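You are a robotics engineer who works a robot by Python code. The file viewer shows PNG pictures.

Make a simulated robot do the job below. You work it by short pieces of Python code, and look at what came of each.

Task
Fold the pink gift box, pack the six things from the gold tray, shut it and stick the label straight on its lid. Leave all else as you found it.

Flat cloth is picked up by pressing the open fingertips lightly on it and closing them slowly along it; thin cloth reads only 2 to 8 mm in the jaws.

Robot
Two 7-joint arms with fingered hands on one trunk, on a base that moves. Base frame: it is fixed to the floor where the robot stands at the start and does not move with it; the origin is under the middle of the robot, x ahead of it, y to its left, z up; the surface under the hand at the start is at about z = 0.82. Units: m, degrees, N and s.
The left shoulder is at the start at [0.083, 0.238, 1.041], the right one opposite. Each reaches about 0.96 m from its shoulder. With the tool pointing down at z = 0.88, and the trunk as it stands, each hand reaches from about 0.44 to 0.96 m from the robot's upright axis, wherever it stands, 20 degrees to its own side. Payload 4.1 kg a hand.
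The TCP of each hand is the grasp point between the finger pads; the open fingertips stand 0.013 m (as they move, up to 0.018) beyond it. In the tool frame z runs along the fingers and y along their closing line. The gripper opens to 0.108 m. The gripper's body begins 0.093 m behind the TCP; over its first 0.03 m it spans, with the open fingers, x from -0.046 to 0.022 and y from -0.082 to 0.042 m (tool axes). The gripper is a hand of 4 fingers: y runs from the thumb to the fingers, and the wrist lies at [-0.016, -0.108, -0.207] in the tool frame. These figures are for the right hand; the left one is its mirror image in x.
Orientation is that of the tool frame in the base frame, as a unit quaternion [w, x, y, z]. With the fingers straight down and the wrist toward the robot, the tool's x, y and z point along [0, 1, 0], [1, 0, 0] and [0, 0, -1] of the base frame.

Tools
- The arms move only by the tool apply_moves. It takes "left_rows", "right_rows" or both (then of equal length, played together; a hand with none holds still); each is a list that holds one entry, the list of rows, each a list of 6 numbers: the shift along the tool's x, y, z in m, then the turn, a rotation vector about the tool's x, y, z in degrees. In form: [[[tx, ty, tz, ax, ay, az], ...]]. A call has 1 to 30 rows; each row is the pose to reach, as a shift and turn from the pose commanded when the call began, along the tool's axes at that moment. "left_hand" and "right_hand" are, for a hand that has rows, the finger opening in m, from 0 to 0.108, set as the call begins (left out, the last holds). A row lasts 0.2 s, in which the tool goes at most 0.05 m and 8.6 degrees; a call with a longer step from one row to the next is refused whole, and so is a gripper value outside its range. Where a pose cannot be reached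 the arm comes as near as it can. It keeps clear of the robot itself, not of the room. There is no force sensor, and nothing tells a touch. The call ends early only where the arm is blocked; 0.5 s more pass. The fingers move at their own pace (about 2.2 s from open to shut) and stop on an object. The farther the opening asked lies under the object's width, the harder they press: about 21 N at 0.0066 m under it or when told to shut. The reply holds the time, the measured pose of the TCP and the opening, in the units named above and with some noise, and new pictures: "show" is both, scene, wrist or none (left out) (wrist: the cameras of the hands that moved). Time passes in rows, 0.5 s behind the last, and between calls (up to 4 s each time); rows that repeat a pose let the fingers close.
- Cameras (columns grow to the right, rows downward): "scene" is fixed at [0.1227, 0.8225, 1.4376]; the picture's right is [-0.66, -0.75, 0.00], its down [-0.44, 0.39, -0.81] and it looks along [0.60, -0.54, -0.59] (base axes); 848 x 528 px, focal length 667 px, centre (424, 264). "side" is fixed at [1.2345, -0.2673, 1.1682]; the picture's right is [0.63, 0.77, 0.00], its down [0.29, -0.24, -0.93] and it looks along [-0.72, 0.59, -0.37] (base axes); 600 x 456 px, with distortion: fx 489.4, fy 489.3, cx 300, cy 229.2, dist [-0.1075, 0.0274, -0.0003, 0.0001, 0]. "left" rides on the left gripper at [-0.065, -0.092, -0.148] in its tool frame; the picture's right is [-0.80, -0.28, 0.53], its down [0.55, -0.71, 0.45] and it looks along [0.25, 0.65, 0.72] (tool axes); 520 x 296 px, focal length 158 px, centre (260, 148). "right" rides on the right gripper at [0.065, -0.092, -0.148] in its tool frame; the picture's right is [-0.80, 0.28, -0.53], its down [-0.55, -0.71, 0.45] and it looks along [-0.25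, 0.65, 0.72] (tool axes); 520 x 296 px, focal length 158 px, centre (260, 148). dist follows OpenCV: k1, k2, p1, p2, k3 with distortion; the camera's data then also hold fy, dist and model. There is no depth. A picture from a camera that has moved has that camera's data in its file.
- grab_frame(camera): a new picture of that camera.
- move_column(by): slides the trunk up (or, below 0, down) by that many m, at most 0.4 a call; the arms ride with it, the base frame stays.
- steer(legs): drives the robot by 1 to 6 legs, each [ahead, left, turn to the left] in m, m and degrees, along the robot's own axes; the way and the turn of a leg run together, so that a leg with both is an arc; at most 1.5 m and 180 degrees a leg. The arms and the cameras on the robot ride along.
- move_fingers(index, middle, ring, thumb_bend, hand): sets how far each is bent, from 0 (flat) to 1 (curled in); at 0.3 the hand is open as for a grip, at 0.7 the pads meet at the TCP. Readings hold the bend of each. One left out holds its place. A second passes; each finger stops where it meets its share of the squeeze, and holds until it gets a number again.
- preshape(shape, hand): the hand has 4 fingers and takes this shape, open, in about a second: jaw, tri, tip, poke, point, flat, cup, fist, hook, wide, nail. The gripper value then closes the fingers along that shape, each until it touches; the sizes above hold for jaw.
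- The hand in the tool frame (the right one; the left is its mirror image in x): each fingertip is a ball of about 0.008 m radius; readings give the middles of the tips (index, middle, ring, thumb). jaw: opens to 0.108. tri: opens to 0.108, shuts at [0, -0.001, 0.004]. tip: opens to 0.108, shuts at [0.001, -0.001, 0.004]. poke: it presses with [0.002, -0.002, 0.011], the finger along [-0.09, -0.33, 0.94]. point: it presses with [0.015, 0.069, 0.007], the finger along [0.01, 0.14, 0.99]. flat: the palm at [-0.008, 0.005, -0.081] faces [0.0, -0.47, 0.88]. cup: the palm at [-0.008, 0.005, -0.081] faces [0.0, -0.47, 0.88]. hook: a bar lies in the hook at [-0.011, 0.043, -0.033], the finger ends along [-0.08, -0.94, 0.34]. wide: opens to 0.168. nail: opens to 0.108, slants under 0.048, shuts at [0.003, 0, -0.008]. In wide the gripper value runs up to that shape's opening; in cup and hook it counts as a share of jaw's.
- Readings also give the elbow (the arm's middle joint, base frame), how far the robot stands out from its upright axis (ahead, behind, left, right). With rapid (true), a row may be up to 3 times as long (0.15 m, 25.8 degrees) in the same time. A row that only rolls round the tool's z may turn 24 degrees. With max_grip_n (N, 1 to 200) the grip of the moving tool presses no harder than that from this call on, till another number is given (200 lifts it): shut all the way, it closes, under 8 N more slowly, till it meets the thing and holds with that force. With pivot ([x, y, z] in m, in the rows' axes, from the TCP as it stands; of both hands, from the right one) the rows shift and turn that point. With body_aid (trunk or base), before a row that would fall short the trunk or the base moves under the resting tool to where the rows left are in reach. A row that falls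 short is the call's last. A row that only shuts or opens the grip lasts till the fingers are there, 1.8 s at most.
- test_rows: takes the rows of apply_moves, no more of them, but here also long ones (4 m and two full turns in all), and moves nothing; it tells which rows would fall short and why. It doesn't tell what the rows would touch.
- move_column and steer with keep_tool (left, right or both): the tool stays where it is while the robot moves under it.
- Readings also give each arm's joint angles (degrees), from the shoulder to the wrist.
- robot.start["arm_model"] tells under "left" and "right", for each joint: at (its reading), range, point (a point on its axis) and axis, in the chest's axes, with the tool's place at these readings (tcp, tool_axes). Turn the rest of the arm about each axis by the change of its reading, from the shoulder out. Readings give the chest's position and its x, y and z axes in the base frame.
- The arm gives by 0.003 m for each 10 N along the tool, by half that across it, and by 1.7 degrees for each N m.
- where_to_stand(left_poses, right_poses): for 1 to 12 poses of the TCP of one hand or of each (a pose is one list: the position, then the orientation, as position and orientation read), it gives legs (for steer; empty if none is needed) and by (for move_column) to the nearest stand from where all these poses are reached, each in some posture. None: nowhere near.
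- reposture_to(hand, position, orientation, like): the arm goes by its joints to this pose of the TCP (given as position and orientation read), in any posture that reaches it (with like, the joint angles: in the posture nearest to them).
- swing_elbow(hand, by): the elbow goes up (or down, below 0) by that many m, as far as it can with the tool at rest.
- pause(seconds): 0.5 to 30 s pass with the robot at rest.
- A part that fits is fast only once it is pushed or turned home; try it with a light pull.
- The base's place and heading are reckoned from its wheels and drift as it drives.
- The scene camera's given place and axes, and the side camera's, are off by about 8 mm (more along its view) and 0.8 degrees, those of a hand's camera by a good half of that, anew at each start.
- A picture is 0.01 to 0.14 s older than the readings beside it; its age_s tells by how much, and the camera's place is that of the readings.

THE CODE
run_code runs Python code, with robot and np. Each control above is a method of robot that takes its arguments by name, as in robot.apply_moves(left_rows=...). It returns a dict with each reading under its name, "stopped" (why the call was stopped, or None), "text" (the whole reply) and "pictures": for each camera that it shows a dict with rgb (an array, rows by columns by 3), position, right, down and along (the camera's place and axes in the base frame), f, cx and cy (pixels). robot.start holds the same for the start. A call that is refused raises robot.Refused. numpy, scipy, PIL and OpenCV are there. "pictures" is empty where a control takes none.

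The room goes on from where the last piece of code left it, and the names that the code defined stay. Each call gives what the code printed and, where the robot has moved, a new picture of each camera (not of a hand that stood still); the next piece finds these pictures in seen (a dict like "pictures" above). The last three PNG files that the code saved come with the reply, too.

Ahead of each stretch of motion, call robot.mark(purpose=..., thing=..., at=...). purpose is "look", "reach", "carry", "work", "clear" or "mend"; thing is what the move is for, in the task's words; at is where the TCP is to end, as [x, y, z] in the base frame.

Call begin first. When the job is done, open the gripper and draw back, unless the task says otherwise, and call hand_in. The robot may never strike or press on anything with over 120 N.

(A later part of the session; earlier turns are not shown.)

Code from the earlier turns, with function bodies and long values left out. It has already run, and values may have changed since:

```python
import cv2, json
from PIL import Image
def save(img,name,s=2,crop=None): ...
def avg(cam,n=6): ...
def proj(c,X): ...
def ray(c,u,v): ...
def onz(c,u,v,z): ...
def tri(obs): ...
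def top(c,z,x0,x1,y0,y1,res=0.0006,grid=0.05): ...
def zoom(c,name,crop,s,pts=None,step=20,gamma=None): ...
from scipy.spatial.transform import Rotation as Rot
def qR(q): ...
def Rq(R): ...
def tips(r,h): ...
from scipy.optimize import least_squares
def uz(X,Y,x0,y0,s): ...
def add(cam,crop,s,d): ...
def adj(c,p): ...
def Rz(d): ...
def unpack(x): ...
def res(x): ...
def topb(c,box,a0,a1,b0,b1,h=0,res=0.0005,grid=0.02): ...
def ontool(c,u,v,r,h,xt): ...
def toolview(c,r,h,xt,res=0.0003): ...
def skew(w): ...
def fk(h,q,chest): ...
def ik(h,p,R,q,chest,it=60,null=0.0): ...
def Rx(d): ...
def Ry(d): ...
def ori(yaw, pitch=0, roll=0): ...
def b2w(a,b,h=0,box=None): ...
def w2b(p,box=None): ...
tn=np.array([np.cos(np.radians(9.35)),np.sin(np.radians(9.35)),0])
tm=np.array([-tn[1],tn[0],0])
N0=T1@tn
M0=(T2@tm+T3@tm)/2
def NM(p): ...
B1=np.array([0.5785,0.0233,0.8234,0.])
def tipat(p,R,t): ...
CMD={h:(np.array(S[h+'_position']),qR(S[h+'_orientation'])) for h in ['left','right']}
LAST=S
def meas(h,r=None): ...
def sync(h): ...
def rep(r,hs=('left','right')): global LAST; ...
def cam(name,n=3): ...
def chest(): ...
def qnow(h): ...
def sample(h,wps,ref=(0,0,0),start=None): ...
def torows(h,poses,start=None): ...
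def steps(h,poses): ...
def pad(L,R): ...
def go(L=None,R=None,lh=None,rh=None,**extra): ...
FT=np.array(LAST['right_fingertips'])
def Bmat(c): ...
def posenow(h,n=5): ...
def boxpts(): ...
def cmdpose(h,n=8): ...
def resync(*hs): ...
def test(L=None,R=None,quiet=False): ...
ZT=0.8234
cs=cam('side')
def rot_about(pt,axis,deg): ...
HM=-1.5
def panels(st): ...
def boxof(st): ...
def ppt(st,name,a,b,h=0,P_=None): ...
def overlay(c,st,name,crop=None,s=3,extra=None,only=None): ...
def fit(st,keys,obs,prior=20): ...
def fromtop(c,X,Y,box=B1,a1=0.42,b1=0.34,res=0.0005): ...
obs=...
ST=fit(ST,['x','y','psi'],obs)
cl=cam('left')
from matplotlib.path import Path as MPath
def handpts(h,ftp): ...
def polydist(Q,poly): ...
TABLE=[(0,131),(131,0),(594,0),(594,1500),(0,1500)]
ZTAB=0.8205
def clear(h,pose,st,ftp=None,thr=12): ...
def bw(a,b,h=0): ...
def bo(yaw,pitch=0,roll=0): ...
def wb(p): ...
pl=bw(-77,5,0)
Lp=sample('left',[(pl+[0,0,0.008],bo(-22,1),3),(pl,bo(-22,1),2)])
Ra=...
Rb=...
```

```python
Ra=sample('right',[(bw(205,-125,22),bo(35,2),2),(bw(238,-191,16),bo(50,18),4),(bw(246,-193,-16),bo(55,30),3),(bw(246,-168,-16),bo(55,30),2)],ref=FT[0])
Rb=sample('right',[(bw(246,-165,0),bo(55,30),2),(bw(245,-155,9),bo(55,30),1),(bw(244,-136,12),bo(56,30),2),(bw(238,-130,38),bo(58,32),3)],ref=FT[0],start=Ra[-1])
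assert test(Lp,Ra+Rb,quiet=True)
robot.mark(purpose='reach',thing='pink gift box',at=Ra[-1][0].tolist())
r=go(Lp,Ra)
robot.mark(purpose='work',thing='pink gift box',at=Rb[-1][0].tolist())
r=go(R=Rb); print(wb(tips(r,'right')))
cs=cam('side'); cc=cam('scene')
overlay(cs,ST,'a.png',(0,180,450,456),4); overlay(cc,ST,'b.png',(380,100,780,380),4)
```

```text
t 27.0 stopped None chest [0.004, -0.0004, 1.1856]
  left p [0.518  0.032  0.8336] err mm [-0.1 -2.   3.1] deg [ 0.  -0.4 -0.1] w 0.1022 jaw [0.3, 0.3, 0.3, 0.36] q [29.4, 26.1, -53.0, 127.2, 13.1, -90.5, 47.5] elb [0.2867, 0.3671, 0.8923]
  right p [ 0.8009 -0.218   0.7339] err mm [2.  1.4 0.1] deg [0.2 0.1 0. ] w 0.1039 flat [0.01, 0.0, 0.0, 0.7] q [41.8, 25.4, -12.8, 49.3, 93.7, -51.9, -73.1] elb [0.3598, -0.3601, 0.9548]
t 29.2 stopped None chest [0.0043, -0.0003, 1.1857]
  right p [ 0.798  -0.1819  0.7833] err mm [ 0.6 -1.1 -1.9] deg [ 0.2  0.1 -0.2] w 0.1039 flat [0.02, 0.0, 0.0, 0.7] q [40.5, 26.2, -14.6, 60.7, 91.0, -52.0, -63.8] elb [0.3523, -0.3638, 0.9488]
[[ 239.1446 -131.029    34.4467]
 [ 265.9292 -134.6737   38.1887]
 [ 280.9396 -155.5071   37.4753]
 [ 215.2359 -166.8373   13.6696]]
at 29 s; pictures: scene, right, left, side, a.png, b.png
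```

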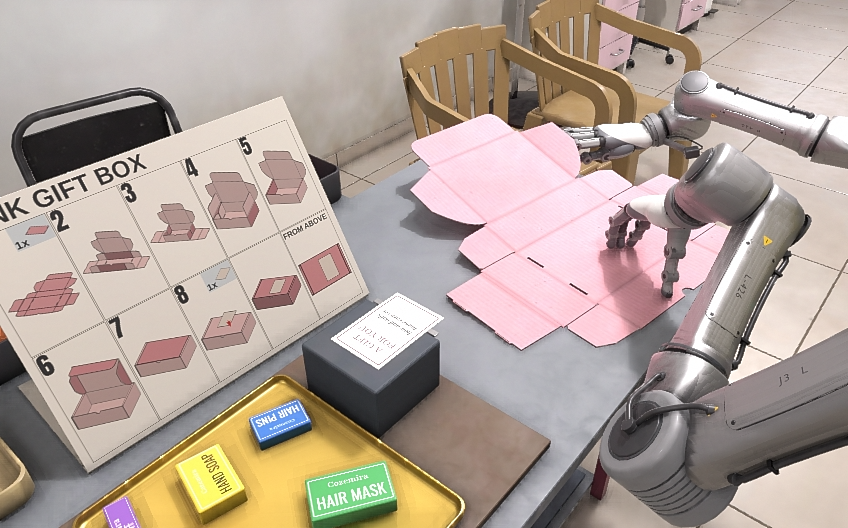

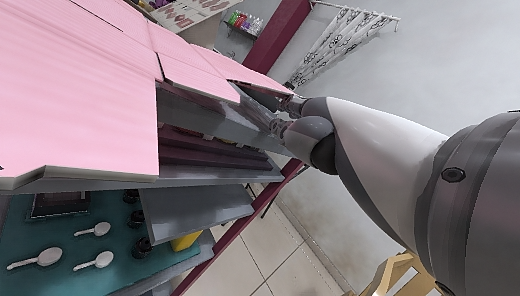

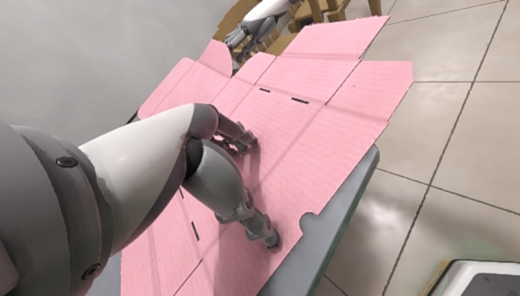

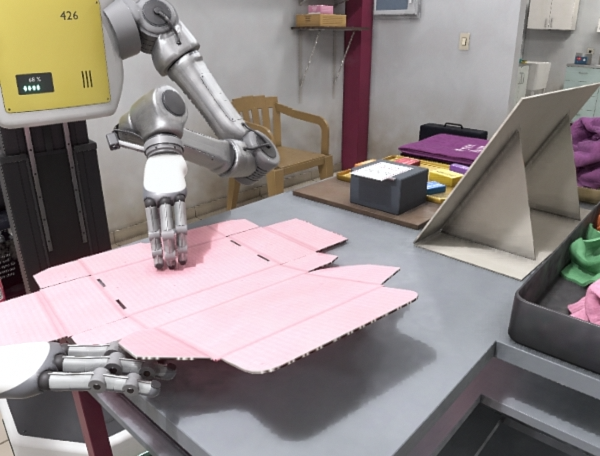

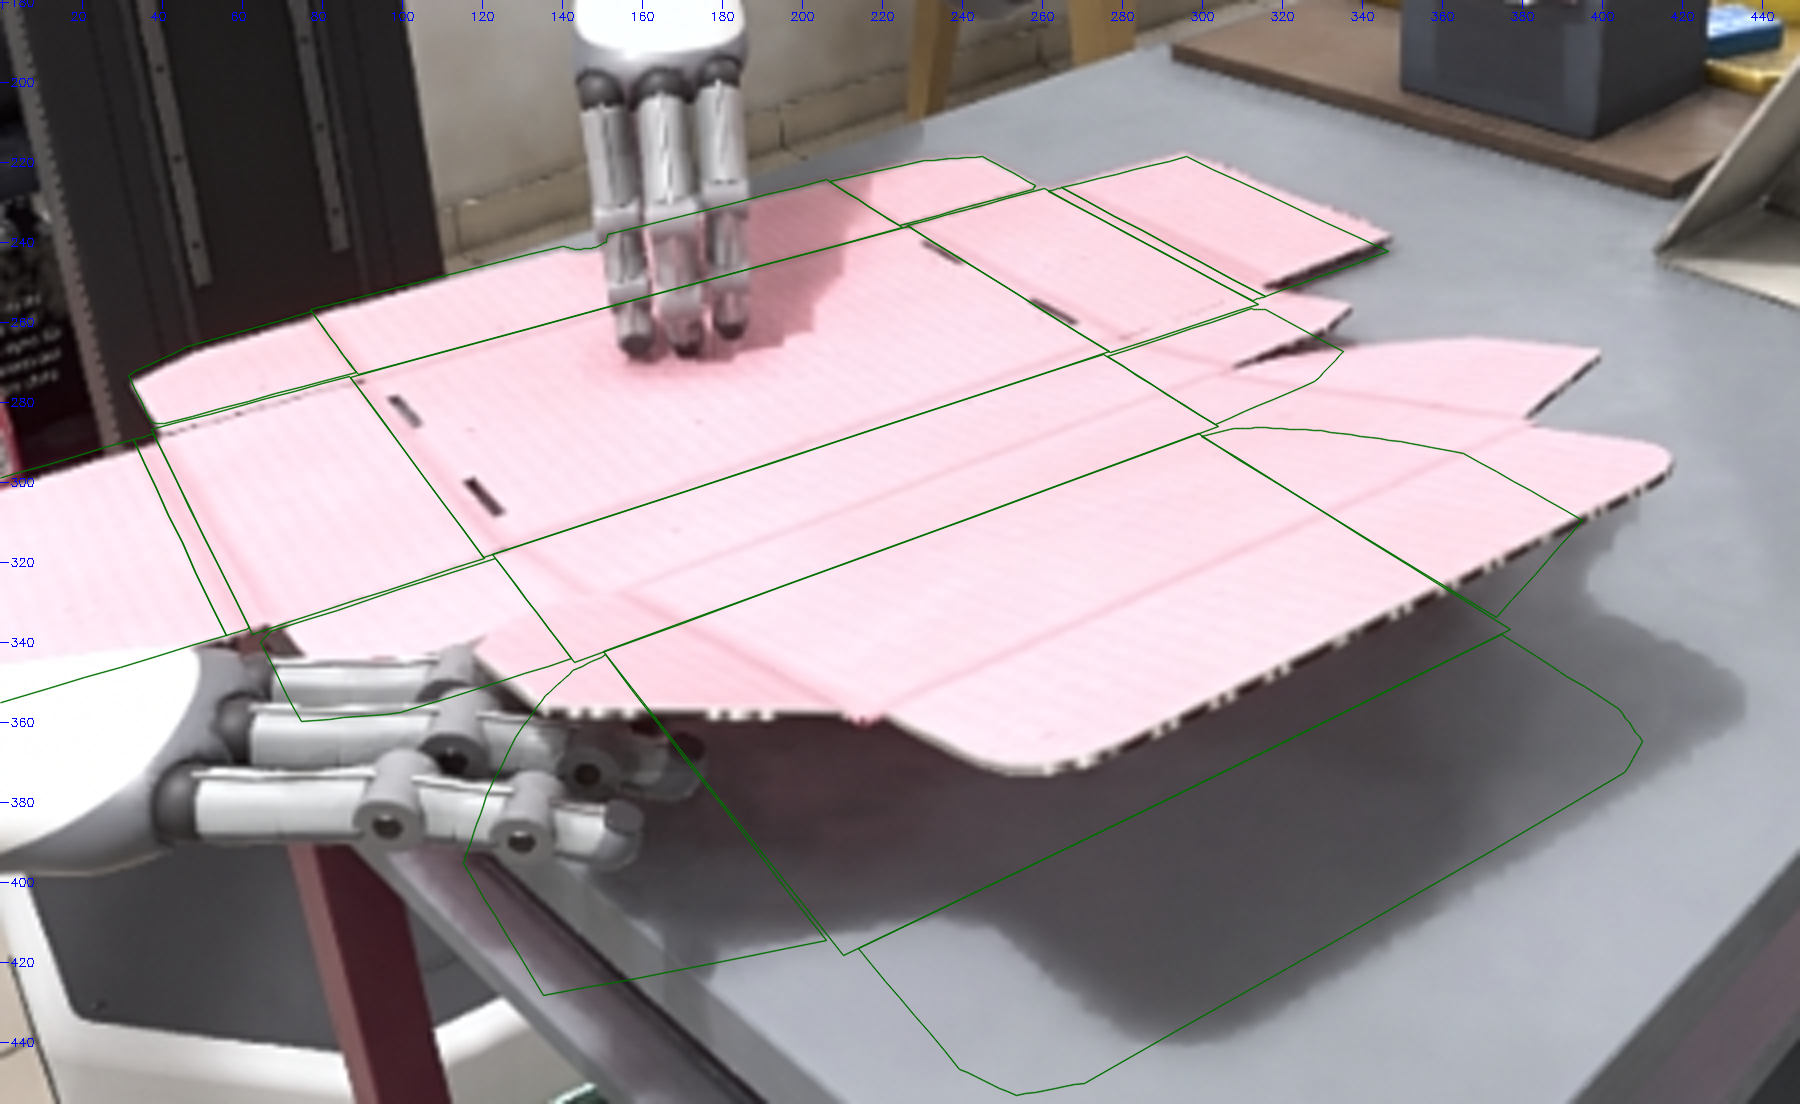

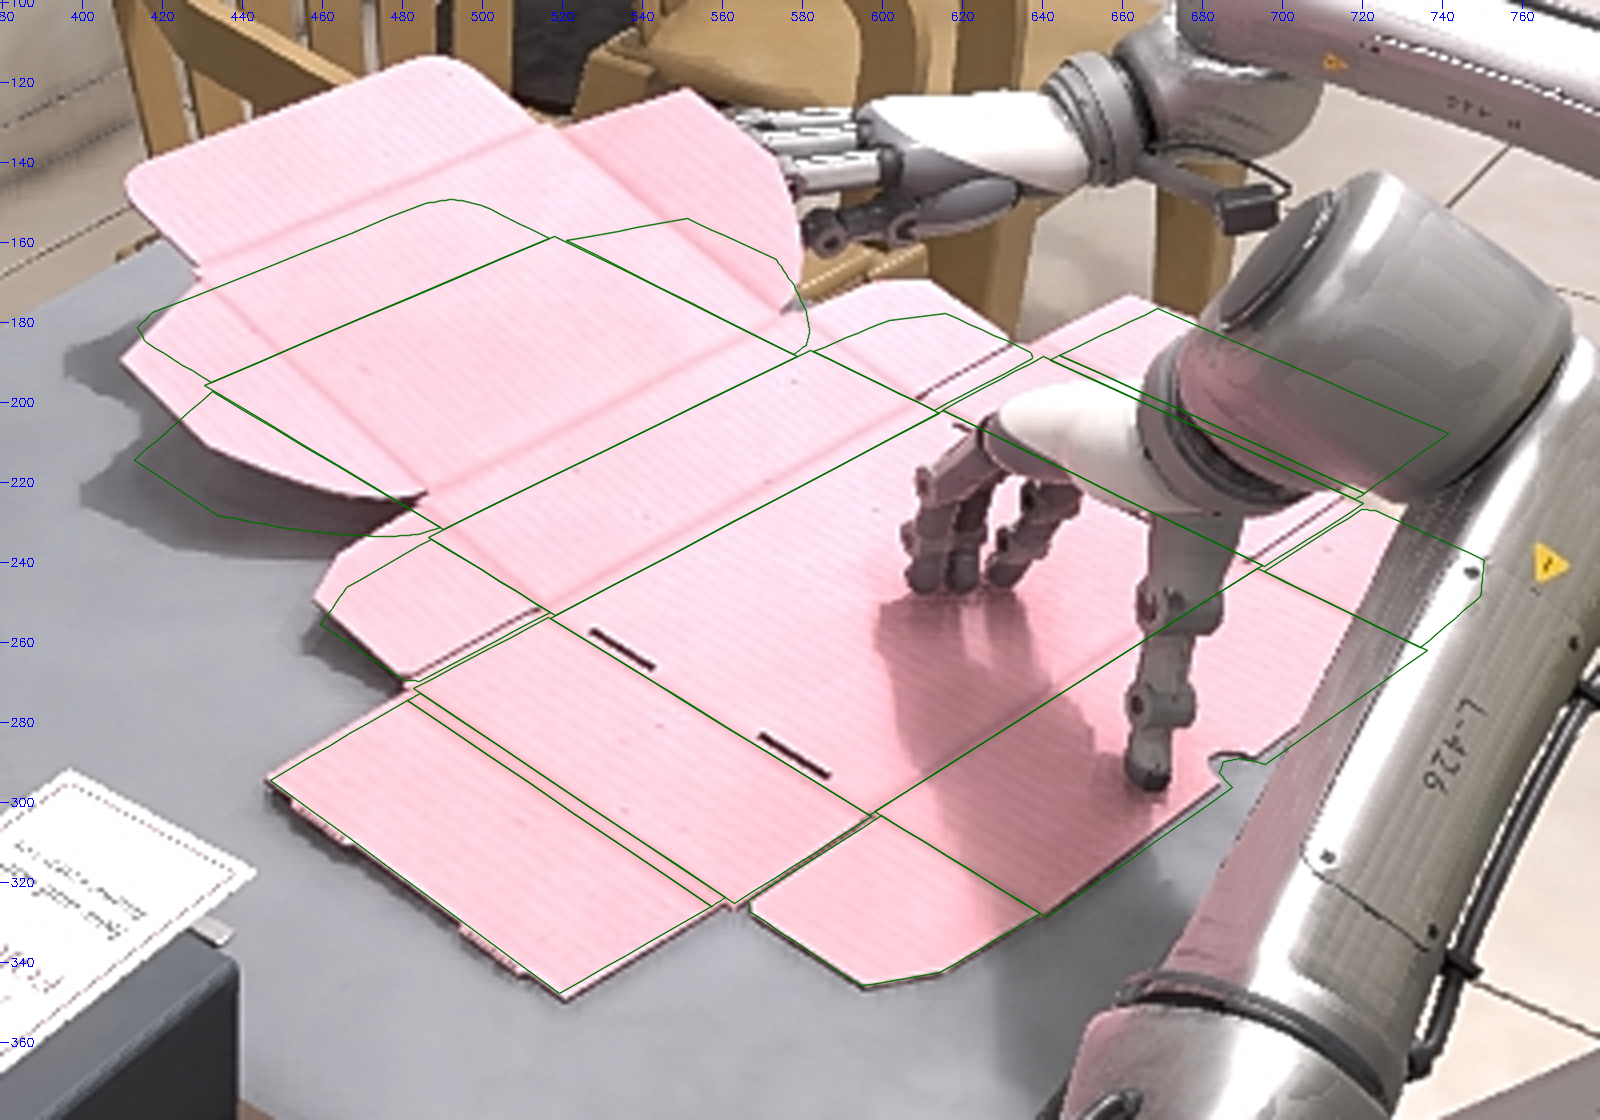

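```python
ST.update(z=0,rx=0,ry=0)
_panels=panels
def panels(st):
    G=np.eye(4); G[:3,:3]=Rx(st.get('rx',0))@Ry(st.get('ry',0)); G[2,3]=st.get('z',0)
    return {n:(G@T_,p) for n,(T_,p) in _panels(st).items()}
u1=lambda X,Y:uz(X,Y,0,180,4); u2=lambda X,Y:uz(X,Y,380,100,4)
obs=[(cs,'base',-58.4,-116.7,u1(392,397)),(cs,'base',57.7,-116.7,u1(501,514)),(cs,'base',-58.4,116.7,u1(925,243)),(cs,'base',57.7,116.7,u1(1074,323)),
(cs,'lid',307,-112,u1(865,720)),(cs,'lid',307,112,u1(1532,424)),(cs,'dL',276.7,175.6,u1(1600,350)),(cs,'dR',276.7,-175.6,u1(543,708)),(cs,'dR',220,-176,u1(473,650)),(cs,'eBL',134,195,u1(1352,305)),(cs,'iL',73,274,u1(1392,236)),(cs,'B',152,-116,u1(613,593)),
(cc,'base',57.7,116.7,u2(591,631)),(cc,'base',-58.4,116.7,u2(829,777)),(cc,'base',81,-121,u2(917,398)),(cc,'base',81,121,u2(541,608)),(cc,'lid',307,-112,u2(546,123)),(cc,'lid',307,112,u2(193,276)),(cc,'dL',276.7,175.6,u2(120,358)),(cc,'dR',276.7,-175.6,u2(688,88)),(cc,'eBL',134,195,u2(313,600)),(cc,'eBR',134,-195,u2(929,280)),(cc,'iL',73,274,u2(266,780)),(cc,'iR',73,-274,u2(1130,294)),(cc,'B',152,112,u2(428,492))]
S2=fit(ST,['x','y','psi','z','rx','ry','B','lid','dL','dR','h1L','h1R'],obs)
p,R=posenow('left'); print((p-CMD['left'][0])*1000,np.degrees(Rot.from_matrix(R@CMD['left'][1].T).as_rotvec())); print(LAST['left_fingertips'],LAST['left_position'],LAST['left_bend'],LAST['left_grip_width'],wb(tips(LAST,'left')))
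```

```text
{'x': 0.5989, 'y': 0.0296, 'psi': -0.6665, 'z': 2.626, 'rx': -0.0752, 'ry': -1.895, 'B': 10.7853, 'lid': 3.1706, 'dL': 1.3736, 'dR': 17.7189, 'h1L': 0.002, 'h1R': -0.2911} res [-0.  -0.4 -0.1  0.1 -0.4 -0.2  0.7  0.2 -0.1  0.1  1.   0.1 -0.2 -0.2  1.5 -0.3 -0.2  0.3  0.2 -0.2  0.1  0.  -1.3  0.5  0.   0.   0.1  0.6  0.2
 -0.1 -0.4 -0.1  0.5 -0.1 -0.2 -1.1  0.8  0.5  0.3  0.2 -0.  -0.4 -0.1 -0.4 -0.4 -0.   0.5  0.1  1.2  0.5]
[ 0.3824 -1.6206  4.1753] [-0.1746 -1.031   0.0237]
[[-0.009, 0.0604, 0.0035], [0.0106, 0.0619, 0.0046], [0.0276, 0.0616, -0.001], [0.0085, -0.0615, 0.0021]] [0.5188, 0.0314, 0.8359] [0.3, 0.29, 0.3, 0.31] 0.1055 [[ -23.4782  -28.4828   11.0033]
 [ -14.7335  -10.8697   10.0392]
 [  -8.8491    5.061    15.6991]
 [-130.0045   33.2665    8.3606]]
at 29 s; pictures: none, as the robot has not moved
```

```python
ST.update(x=0.5989,y=0.0296,psi=-0.7,dR=15)
def backpt(th,r,b,off=11):
    t=np.radians(th); return bw(79+r*np.cos(t)+off*np.sin(t),b,HM+r*np.sin(t)-off*np.cos(t))
def bor(rho,yaw,pitch): return Rz(ST['psi'])@Ry(-rho)@ori(yaw,pitch)
plan=[(25,155,-112,6,62,36,2),(45,140,-98,18,72,40,3),(75,128,-96,33,82,42,4),(95,125,-96,43,87,42,3),(106,125,-96,48,88,42,2)]
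Rp=sample('right',[(backpt(th,r_,b),bor(rho,yw,pt),n) for th,r_,b,rho,yw,pt,n in plan],ref=FT[0])
q=qnow('right')
for ps in Rp:
    t=wb(ps[0]+ps[1]@FT[0]); rr=np.hypot(t[0]-79,t[2]-HM); th=np.degrees(np.arctan2(t[2]-HM,t[0]-79)+np.arcsin(11/rr))
    s2=dict(ST,B=th); q,e,mg=ik('right',*ps,q,chest())
    print(np.round(t),round(th),clear('right',ps,s2,thr=6),'| L',clear('left',CMD['left'],dict(s2,z=-20),thr=5),np.round(q))
test(R=Rp)
```

```text
[ 229. -123.   45.] 21 index/dR -3, middle/dR -1 | L index/table 0, middle/table -2, ring/table 4, thumb/table -1 [ 43.  24. -13.  55.  95. -54. -73.]
[ 224. -112.   54.] 25 index/lid 2, index/dR -4, middle/dR -2 | L index/table 0, middle/table -2, ring/table 4, thumb/table -1 [ 45.  22. -10.  50.  99. -56. -82.]
[ 215. -105.   65.] 30 index/lid 0, middle/lid 4, index/dR -4, middle/dR -2 | L index/table 0, middle/table -2, ring/table 4, thumb/table -1 [ 46.  21.  -8.  47. 101. -60. -90.]
[ 201. -100.   78.] 38 index/lid -2, middle/lid 3, index/dR -4, middle/dR -1 | L index/table 0, middle/table -2, ring/table 4, thumb/table -1 [ 47.  21.  -7.  47. 103. -63. -96.]
[186. -98.  90.] 45 index/lid -2, middle/lid 4, index/dR -3, middle/dR 1 | L index/table 0, middle/table -2, ring/table 4, thumb/table -1 [  47.   21.   -5.   46.  105.  -67. -101.]
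[171. -97.  99.] 52 index/lid -1, middle/lid 5, index/dR -3, middle/dR 3 | L index/table 0, middle/table -2, ring/table 4, thumb/table -1 [  46.   22.   -5.   49.  106.  -69. -103.]
[155. -97. 108.] 60 index/lid -1, index/dR -2, middle/dR 5 | L index/table 0, middle/table -2, ring/table 4, thumb/table -1 [  45.   23.   -5.   53.  106.  -70. -105.]
[138. -96. 115.] 68 index/lid -1, index/dR -1 | L index/table 0, middle/table -2, ring/table 4, thumb/table -1 [  44.   23.   -5.   56.  107.  -72. -107.]
[123. -96. 119.] 75 index/lid 0, index/dR -1 | L index/table 0, middle/table -2, ring/table 4, thumb/table -1 [  43.   23.   -5.   59.  107.  -73. -110.]
[108. -96. 122.] 82 index/lid 0, index/dR 0 | L index/table 0, middle/table -2, ring/table 4, thumb/table -1 [  41.   24.   -5.   63.  107.  -73. -111.]
[ 93. -96. 123.] 89 index/lid 0, index/dR 0 | L index/table 0, middle/table -2, ring/table 4, thumb/table -1 [  40.   25.   -6.   68.  107.  -74. -112.]
[ 79. -96. 124.] 95 index/lid 0, index/dR 0 | L index/table 0, middle/table -2, ring/table 4, thumb/table -1 [  39.   25.   -6.   71.  107.  -74. -113.]
[ 67. -96. 123.] 101 index/lid 0, index/dR 1 | L index/table 0, middle/table -2, ring/table 4, thumb/table -1 [  37.   26.   -6.   75.  106.  -73. -114.]
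[ 55. -96. 122.] 106 index/lid 0, index/dR 1 | L index/table 0, middle/table -2, ring/table 4, thumb/table -1 [  35.   26.   -5.   78.  106.  -73. -115.]
right 14 [0.019 5.746]
every row is in reach
at 29 s; pictures: scene, side
```

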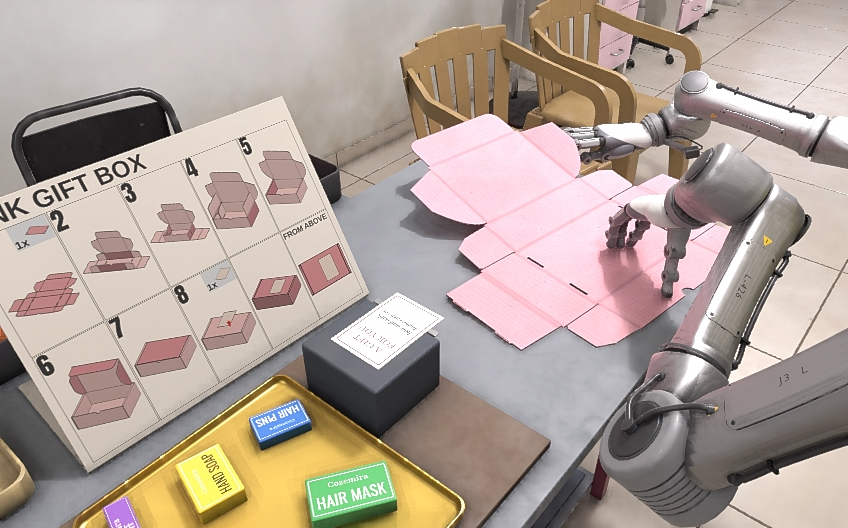

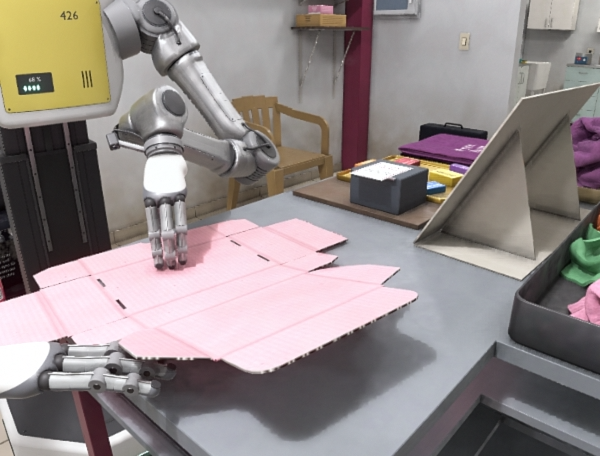

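```python
pl=CMD['left'][0].copy(); pl[2]-=0.0015
Lp=sample('left',[(pl,ori(-24.15,0),2)])
robot.mark(purpose='work',thing='pink gift box',at=Rp[-1][0].tolist())
r=go(Lp,Rp); print(wb(tips(r,'right')))
cs=cam('side'); cc=cam('scene')
ST.update(B=102,lid=5)
overlay(cs,ST,'a.png',(0,40,400,400),4); overlay(cc,ST,'b.png',(420,0,820,380),4)
```

```text
t 32.6 stopped None chest [0.0048, -0.0, 1.1877]
  left p [0.5181 0.0329 0.8343] err mm [-0.  -1.1  5.3] deg [-0.5 -1.1  0.3] w 0.1056 jaw [0.3, 0.29, 0.3, 0.31] q [29.3, 26.1, -52.9, 126.9, 13.3, -90.5, 47.6] elb [0.2835, 0.3656, 0.8903]
  right p [ 0.7239 -0.1285  0.8934] err mm [-0.8 -1.2 -1. ] deg [-0.   0.1 -0.2] w 0.0 flat [0.0, 0.0, 0.0, 0.7] q [34.5, 26.0, -5.3, 79.0, 106.0, -72.6, -114.5] elb [0.3255, -0.3765, 0.9281]
[[  46.1985  -99.0458  126.7112]
 [  68.5069  -86.6124  141.8246]
 [  85.8945  -96.8802  157.7021]
 [  74.83   -134.9288   99.034 ]]
at 33 s; pictures: scene, right, side, a.png, b.png
```

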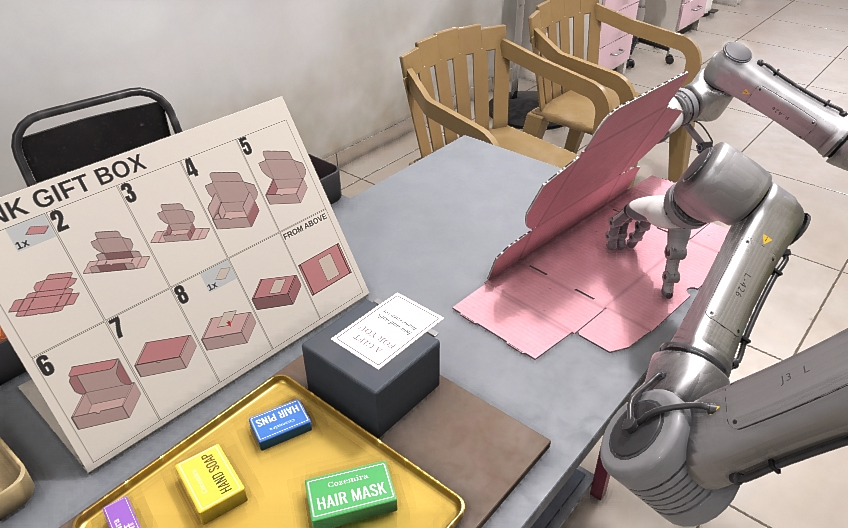

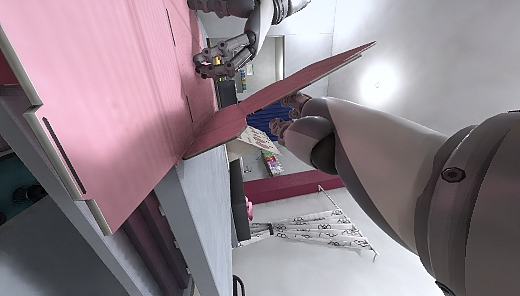

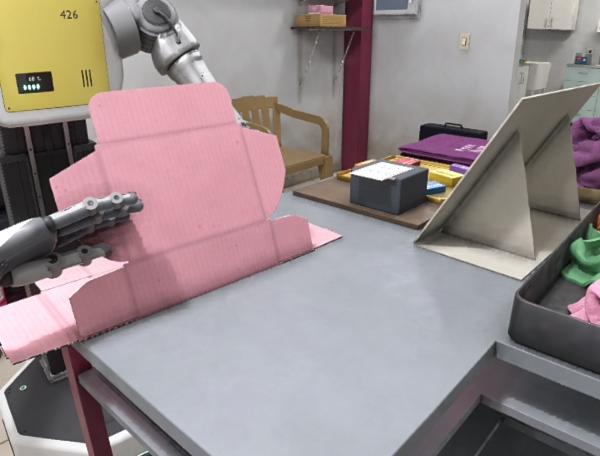

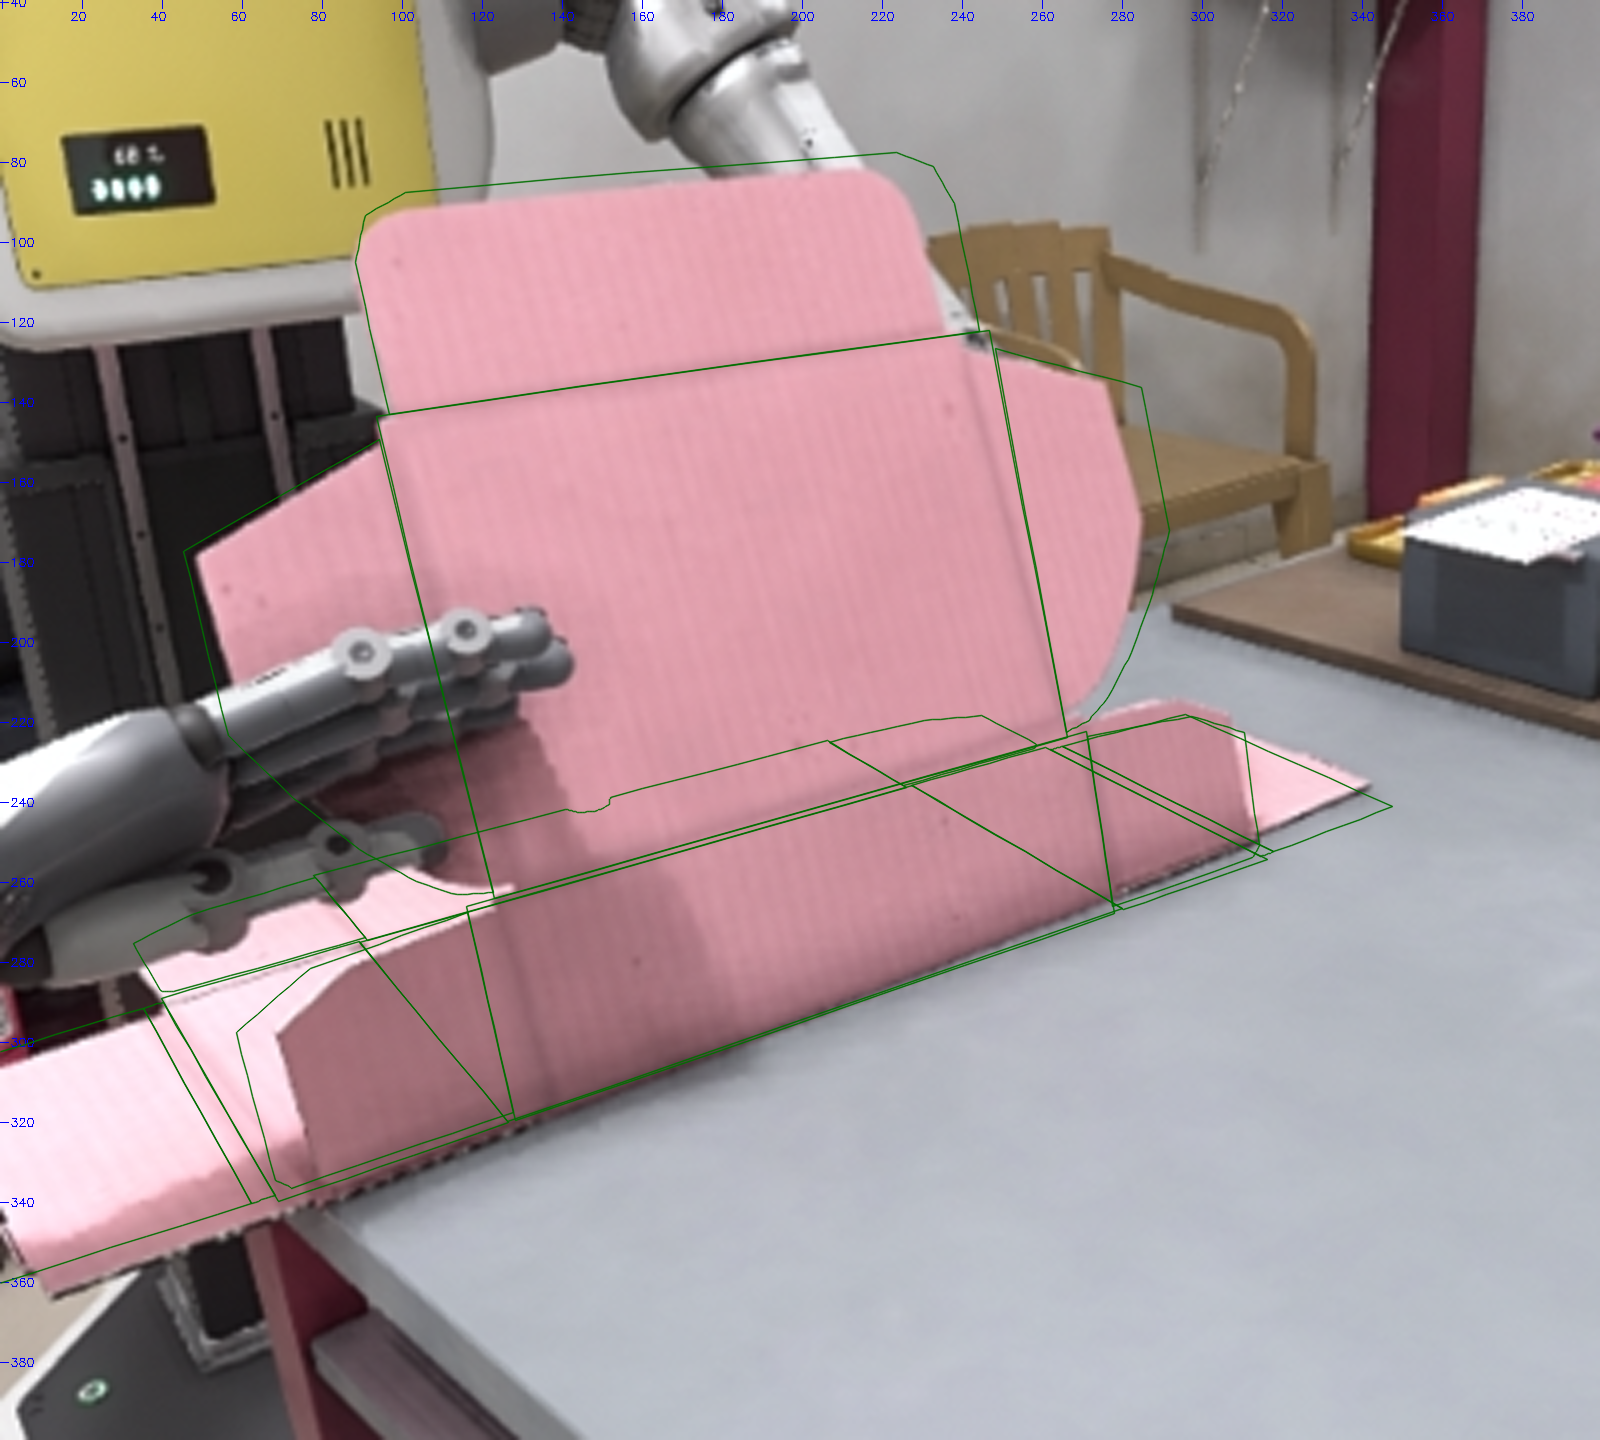

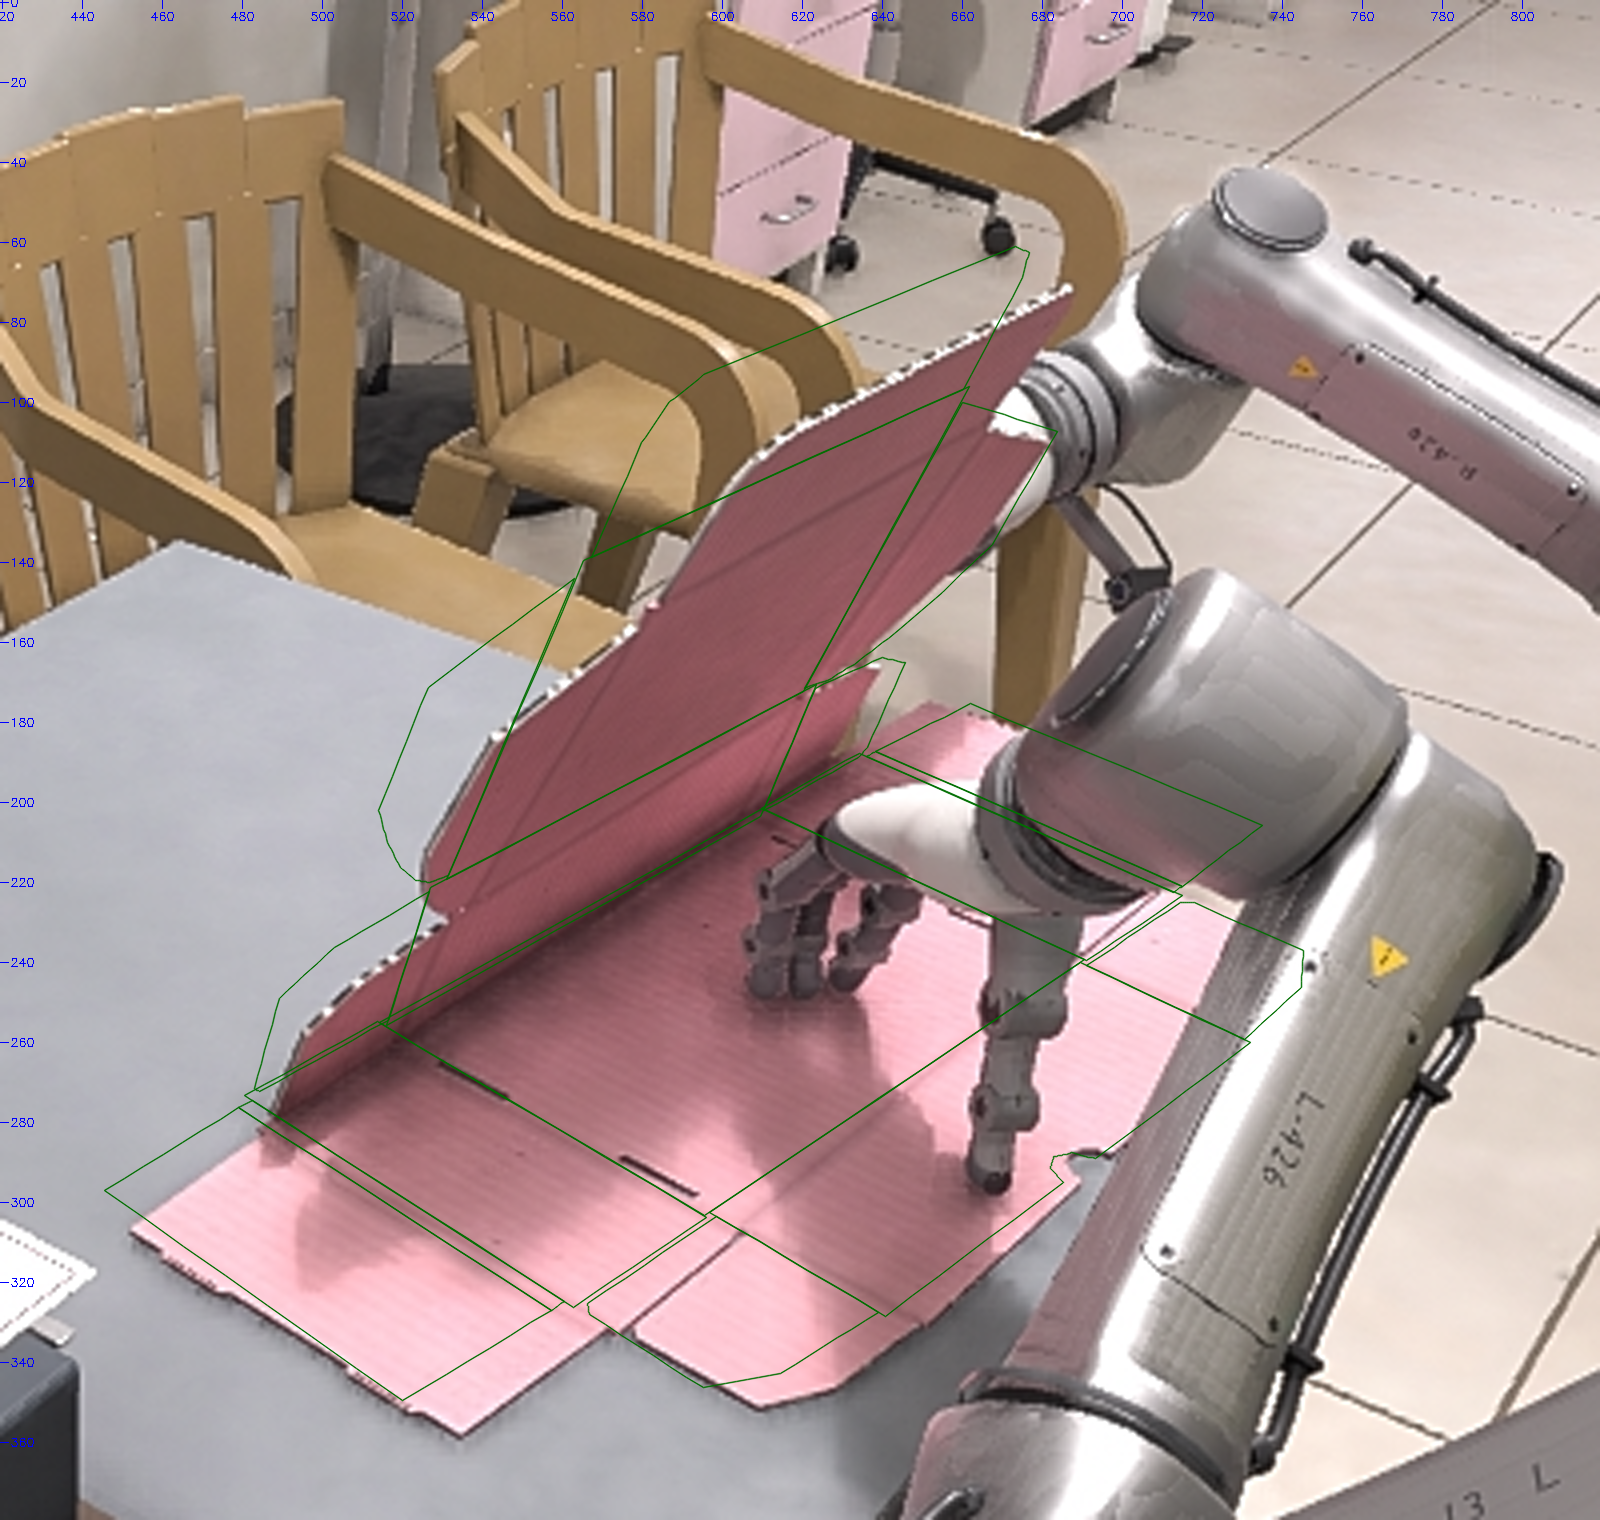

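```python
u1=lambda X,Y:uz(X,Y,0,40,4); u2=lambda X,Y:uz(X,Y,420,0,4)
obs=[(cs,'lid',307,-112,u1(383,422)),(cs,'lid',307,112,u1(950,333)),(cs,'dL',276.7,175.6,u1(1105,382)),(cs,'dL',220,176,u1(1143,520)),(cs,'dR',276.7,-175.6,u1(196,556)),(cs,'eBR',134,-195,u1(276,1035)),(cs,'eBL',134,195,u1(1230,716)),(cs,'iL',73,274,u1(1371,785)),(cs,'iR',73,-274,u1(50,1296)),
(cc,'base',57.7,116.7,u2(440,1063)),(cc,'base',25.3,116.7,u2(508,1098)),(cc,'base',-58.4,116.7,u2(697,1195)),(cc,'base',-25.9,116.7,u2(620,1157)),(cc,'base',57.7,-116.7,u2(772,836)),(cc,'iL',73,274,u2(131,1231)),(cc,'iL',-73.5,274,u2(461,1434)),(cc,'eFL',-134,195,u2(760,1408)),(cc,'lid',307,112,u2(648,607)),(cc,'dL',276.7,175.6,u2(497,740)),(cc,'eBL',134,195,u2(305,1035)),(cc,'eBR',134,-195,u2(880,668)),(cc,'dR',276.7,-175.6,u2(1047,440))]
S2=fit(ST,['x','y','psi','z','ry','B','lid','dL','dR','eBR'],obs)
cr=cam('right'); overlay(cr,S2,'a.png',(0,0,400,296),4)
```

```text
{'x': 0.5952, 'y': 0.0343, 'psi': 3.5605, 'z': 0.5558, 'ry': 0.0568, 'B': 105.819, 'lid': 6.8142, 'dL': -0.2701, 'dR': 7.2346, 'eBR': 0.886} res [-0.8 -0.   1.  -0.5 -0.6  0.6 -0.6  0.1  0.6  0.9 -0.3 -0.7 -0.9 -0.7 -0.3 -0.5 -0.2 -0.  -0.2 -0.2 -0.1 -0.1 -0.1  0.2  0.2 -0.1 -0.  -0.4 -0.1
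  0.3  0.2  0.6 -0.4 -0.4 -0.   0.7 -1.3  0.3 -0.  -0.2  0.  -0.5 -0.1 -0.1]
at 33 s; pictures: a.png
```

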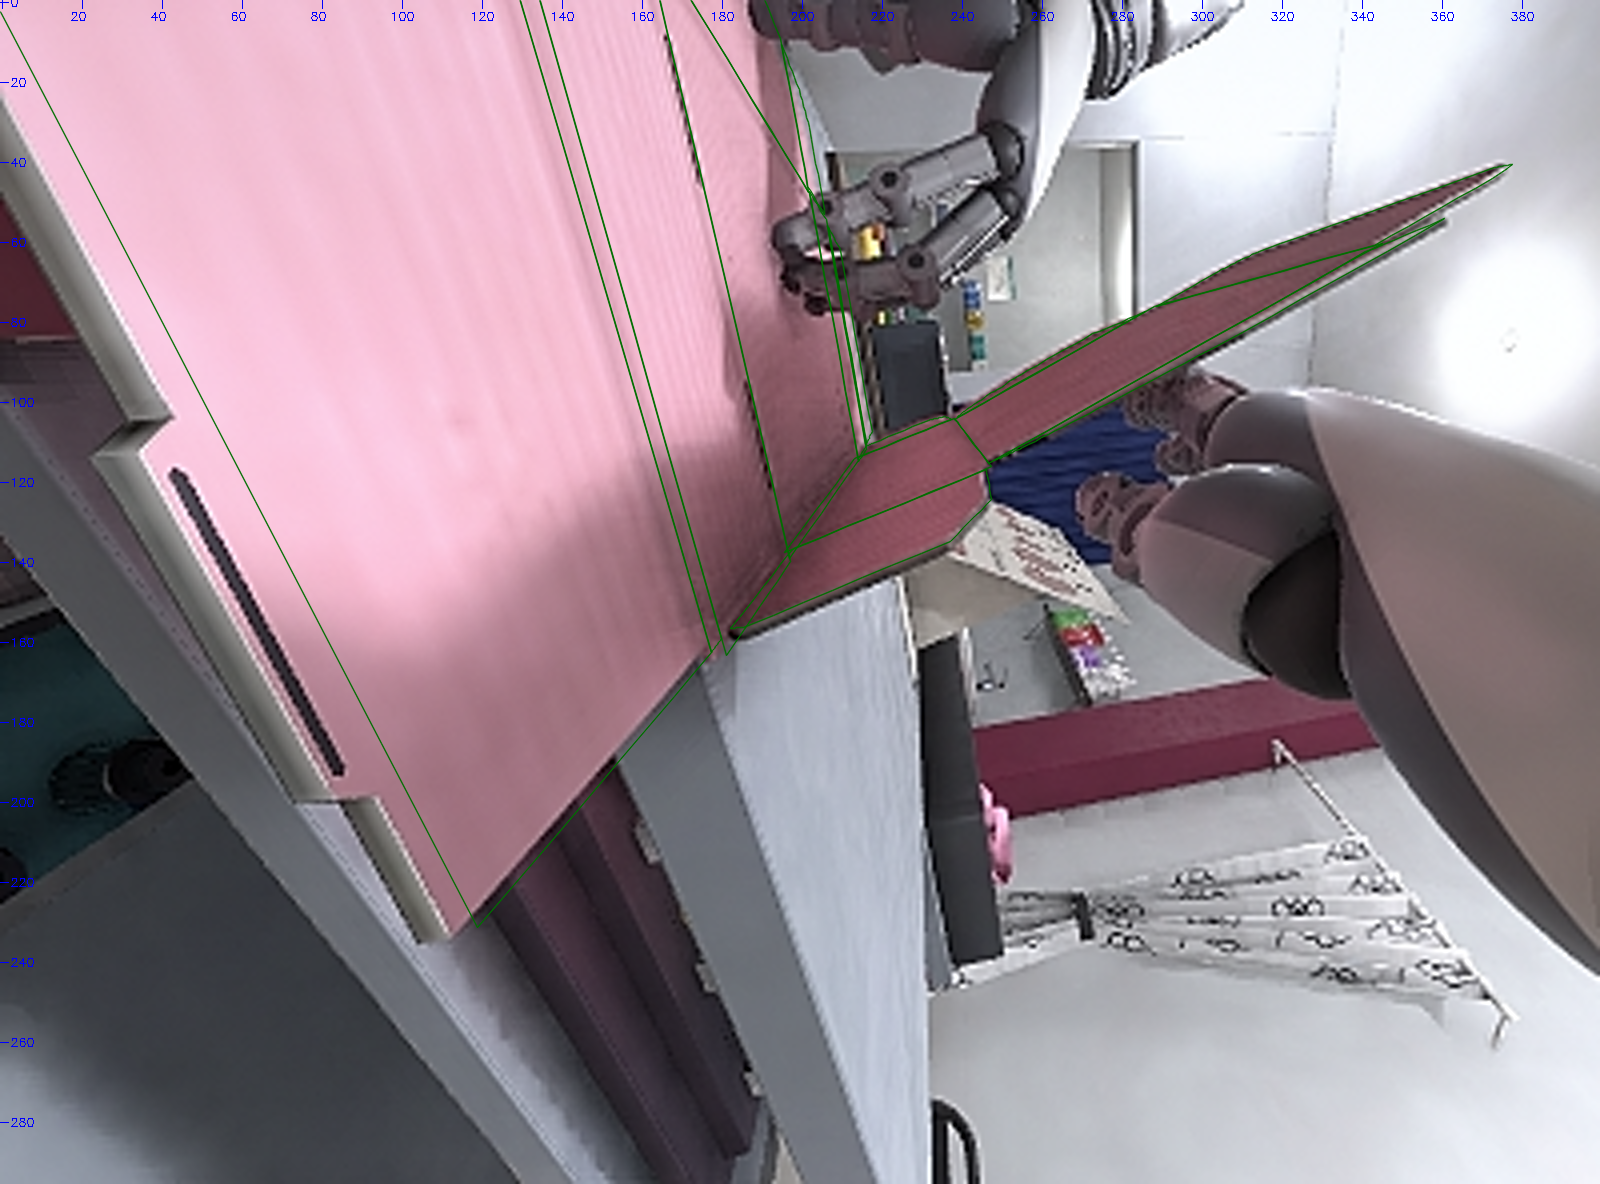

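```python
ST=dict(S2,z=0,ry=0)
print(wb(tips(LAST,'right')))
Rp=sample('right',[(bw(85,-108,122),bor(38,86,40),3),(bw(118,-150,85),bor(15,86,36),4),(bw(108,-176,48),bo(86,32),3)],ref=FT[0])
for ps in Rp: print(np.round(wb(ps[0]+ps[1]@FT[0])),clear('right',ps,dict(ST,B=80,lid=0),thr=6))
assert test(R=Rp)
robot.mark(purpose='reach',thing='pink gift box',at=Rp[-1][0].tolist())
r=go(R=Rp); print(wb(tips(r,'right')))
cs=cam('side'); cc=cam('scene'); cr=cam('right')
ST.update(B=90,lid=0)
overlay(cs,ST,'a.png',(0,40,400,400),4); overlay(cc,ST,'b.png',(420,0,820,380),4)
```

```text
[[  42.1453 -107.1653  126.7112]
 [  65.3158  -96.4236  141.8246]
 [  81.8925 -107.9548  157.7021]
 [  68.0318 -145.0762   99.034 ]]
[  63. -106.  122.] ring/lid 1, ring/dR -1, thumb/dR 3
[  75. -107.  122.] middle/lid 3, ring/lid -6, middle/dR 3, ring/dR -10, thumb/dR -7
[  85. -108.  122.] middle/lid -8, ring/lid 6, middle/dR -9, ring/dR 3, thumb/dR -2
[  96. -114.  118.] index/lid 3, middle/lid 1, index/dR -1, middle/dR -4
[ 107. -125.  109.] index/lid 6, index/dR -9
[ 115. -138.   97.] index/dR 5
[ 118. -150.   85.] 
[ 117. -159.   74.] 
[ 114. -168.   61.] 
[ 108. -176.   48.] 
right 10 [0.021 5.903]
every row is in reach
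t 35.4 stopped None chest [0.0037, 0.0002, 1.1848]
  right p [ 0.7257 -0.2069  0.7957] err mm [-0.6  1.2  0.5] deg [ 0.3  0.  -0. ] w 0.1037 flat [0.01, 0.0, 0.0, 0.7] q [60.0, 24.1, -3.0, 19.2, 91.7, -94.4, -101.1] elb [0.4344, -0.3258, 1.0517]
[[ 107.8967 -175.0623   49.808 ]
 [ 132.7488 -165.2468   50.8183]
 [ 155.8115 -176.5397   50.1627]
 [ 103.2964 -217.4639   26.0913]]
at 35 s; pictures: scene, right, side, a.png, b.png
```

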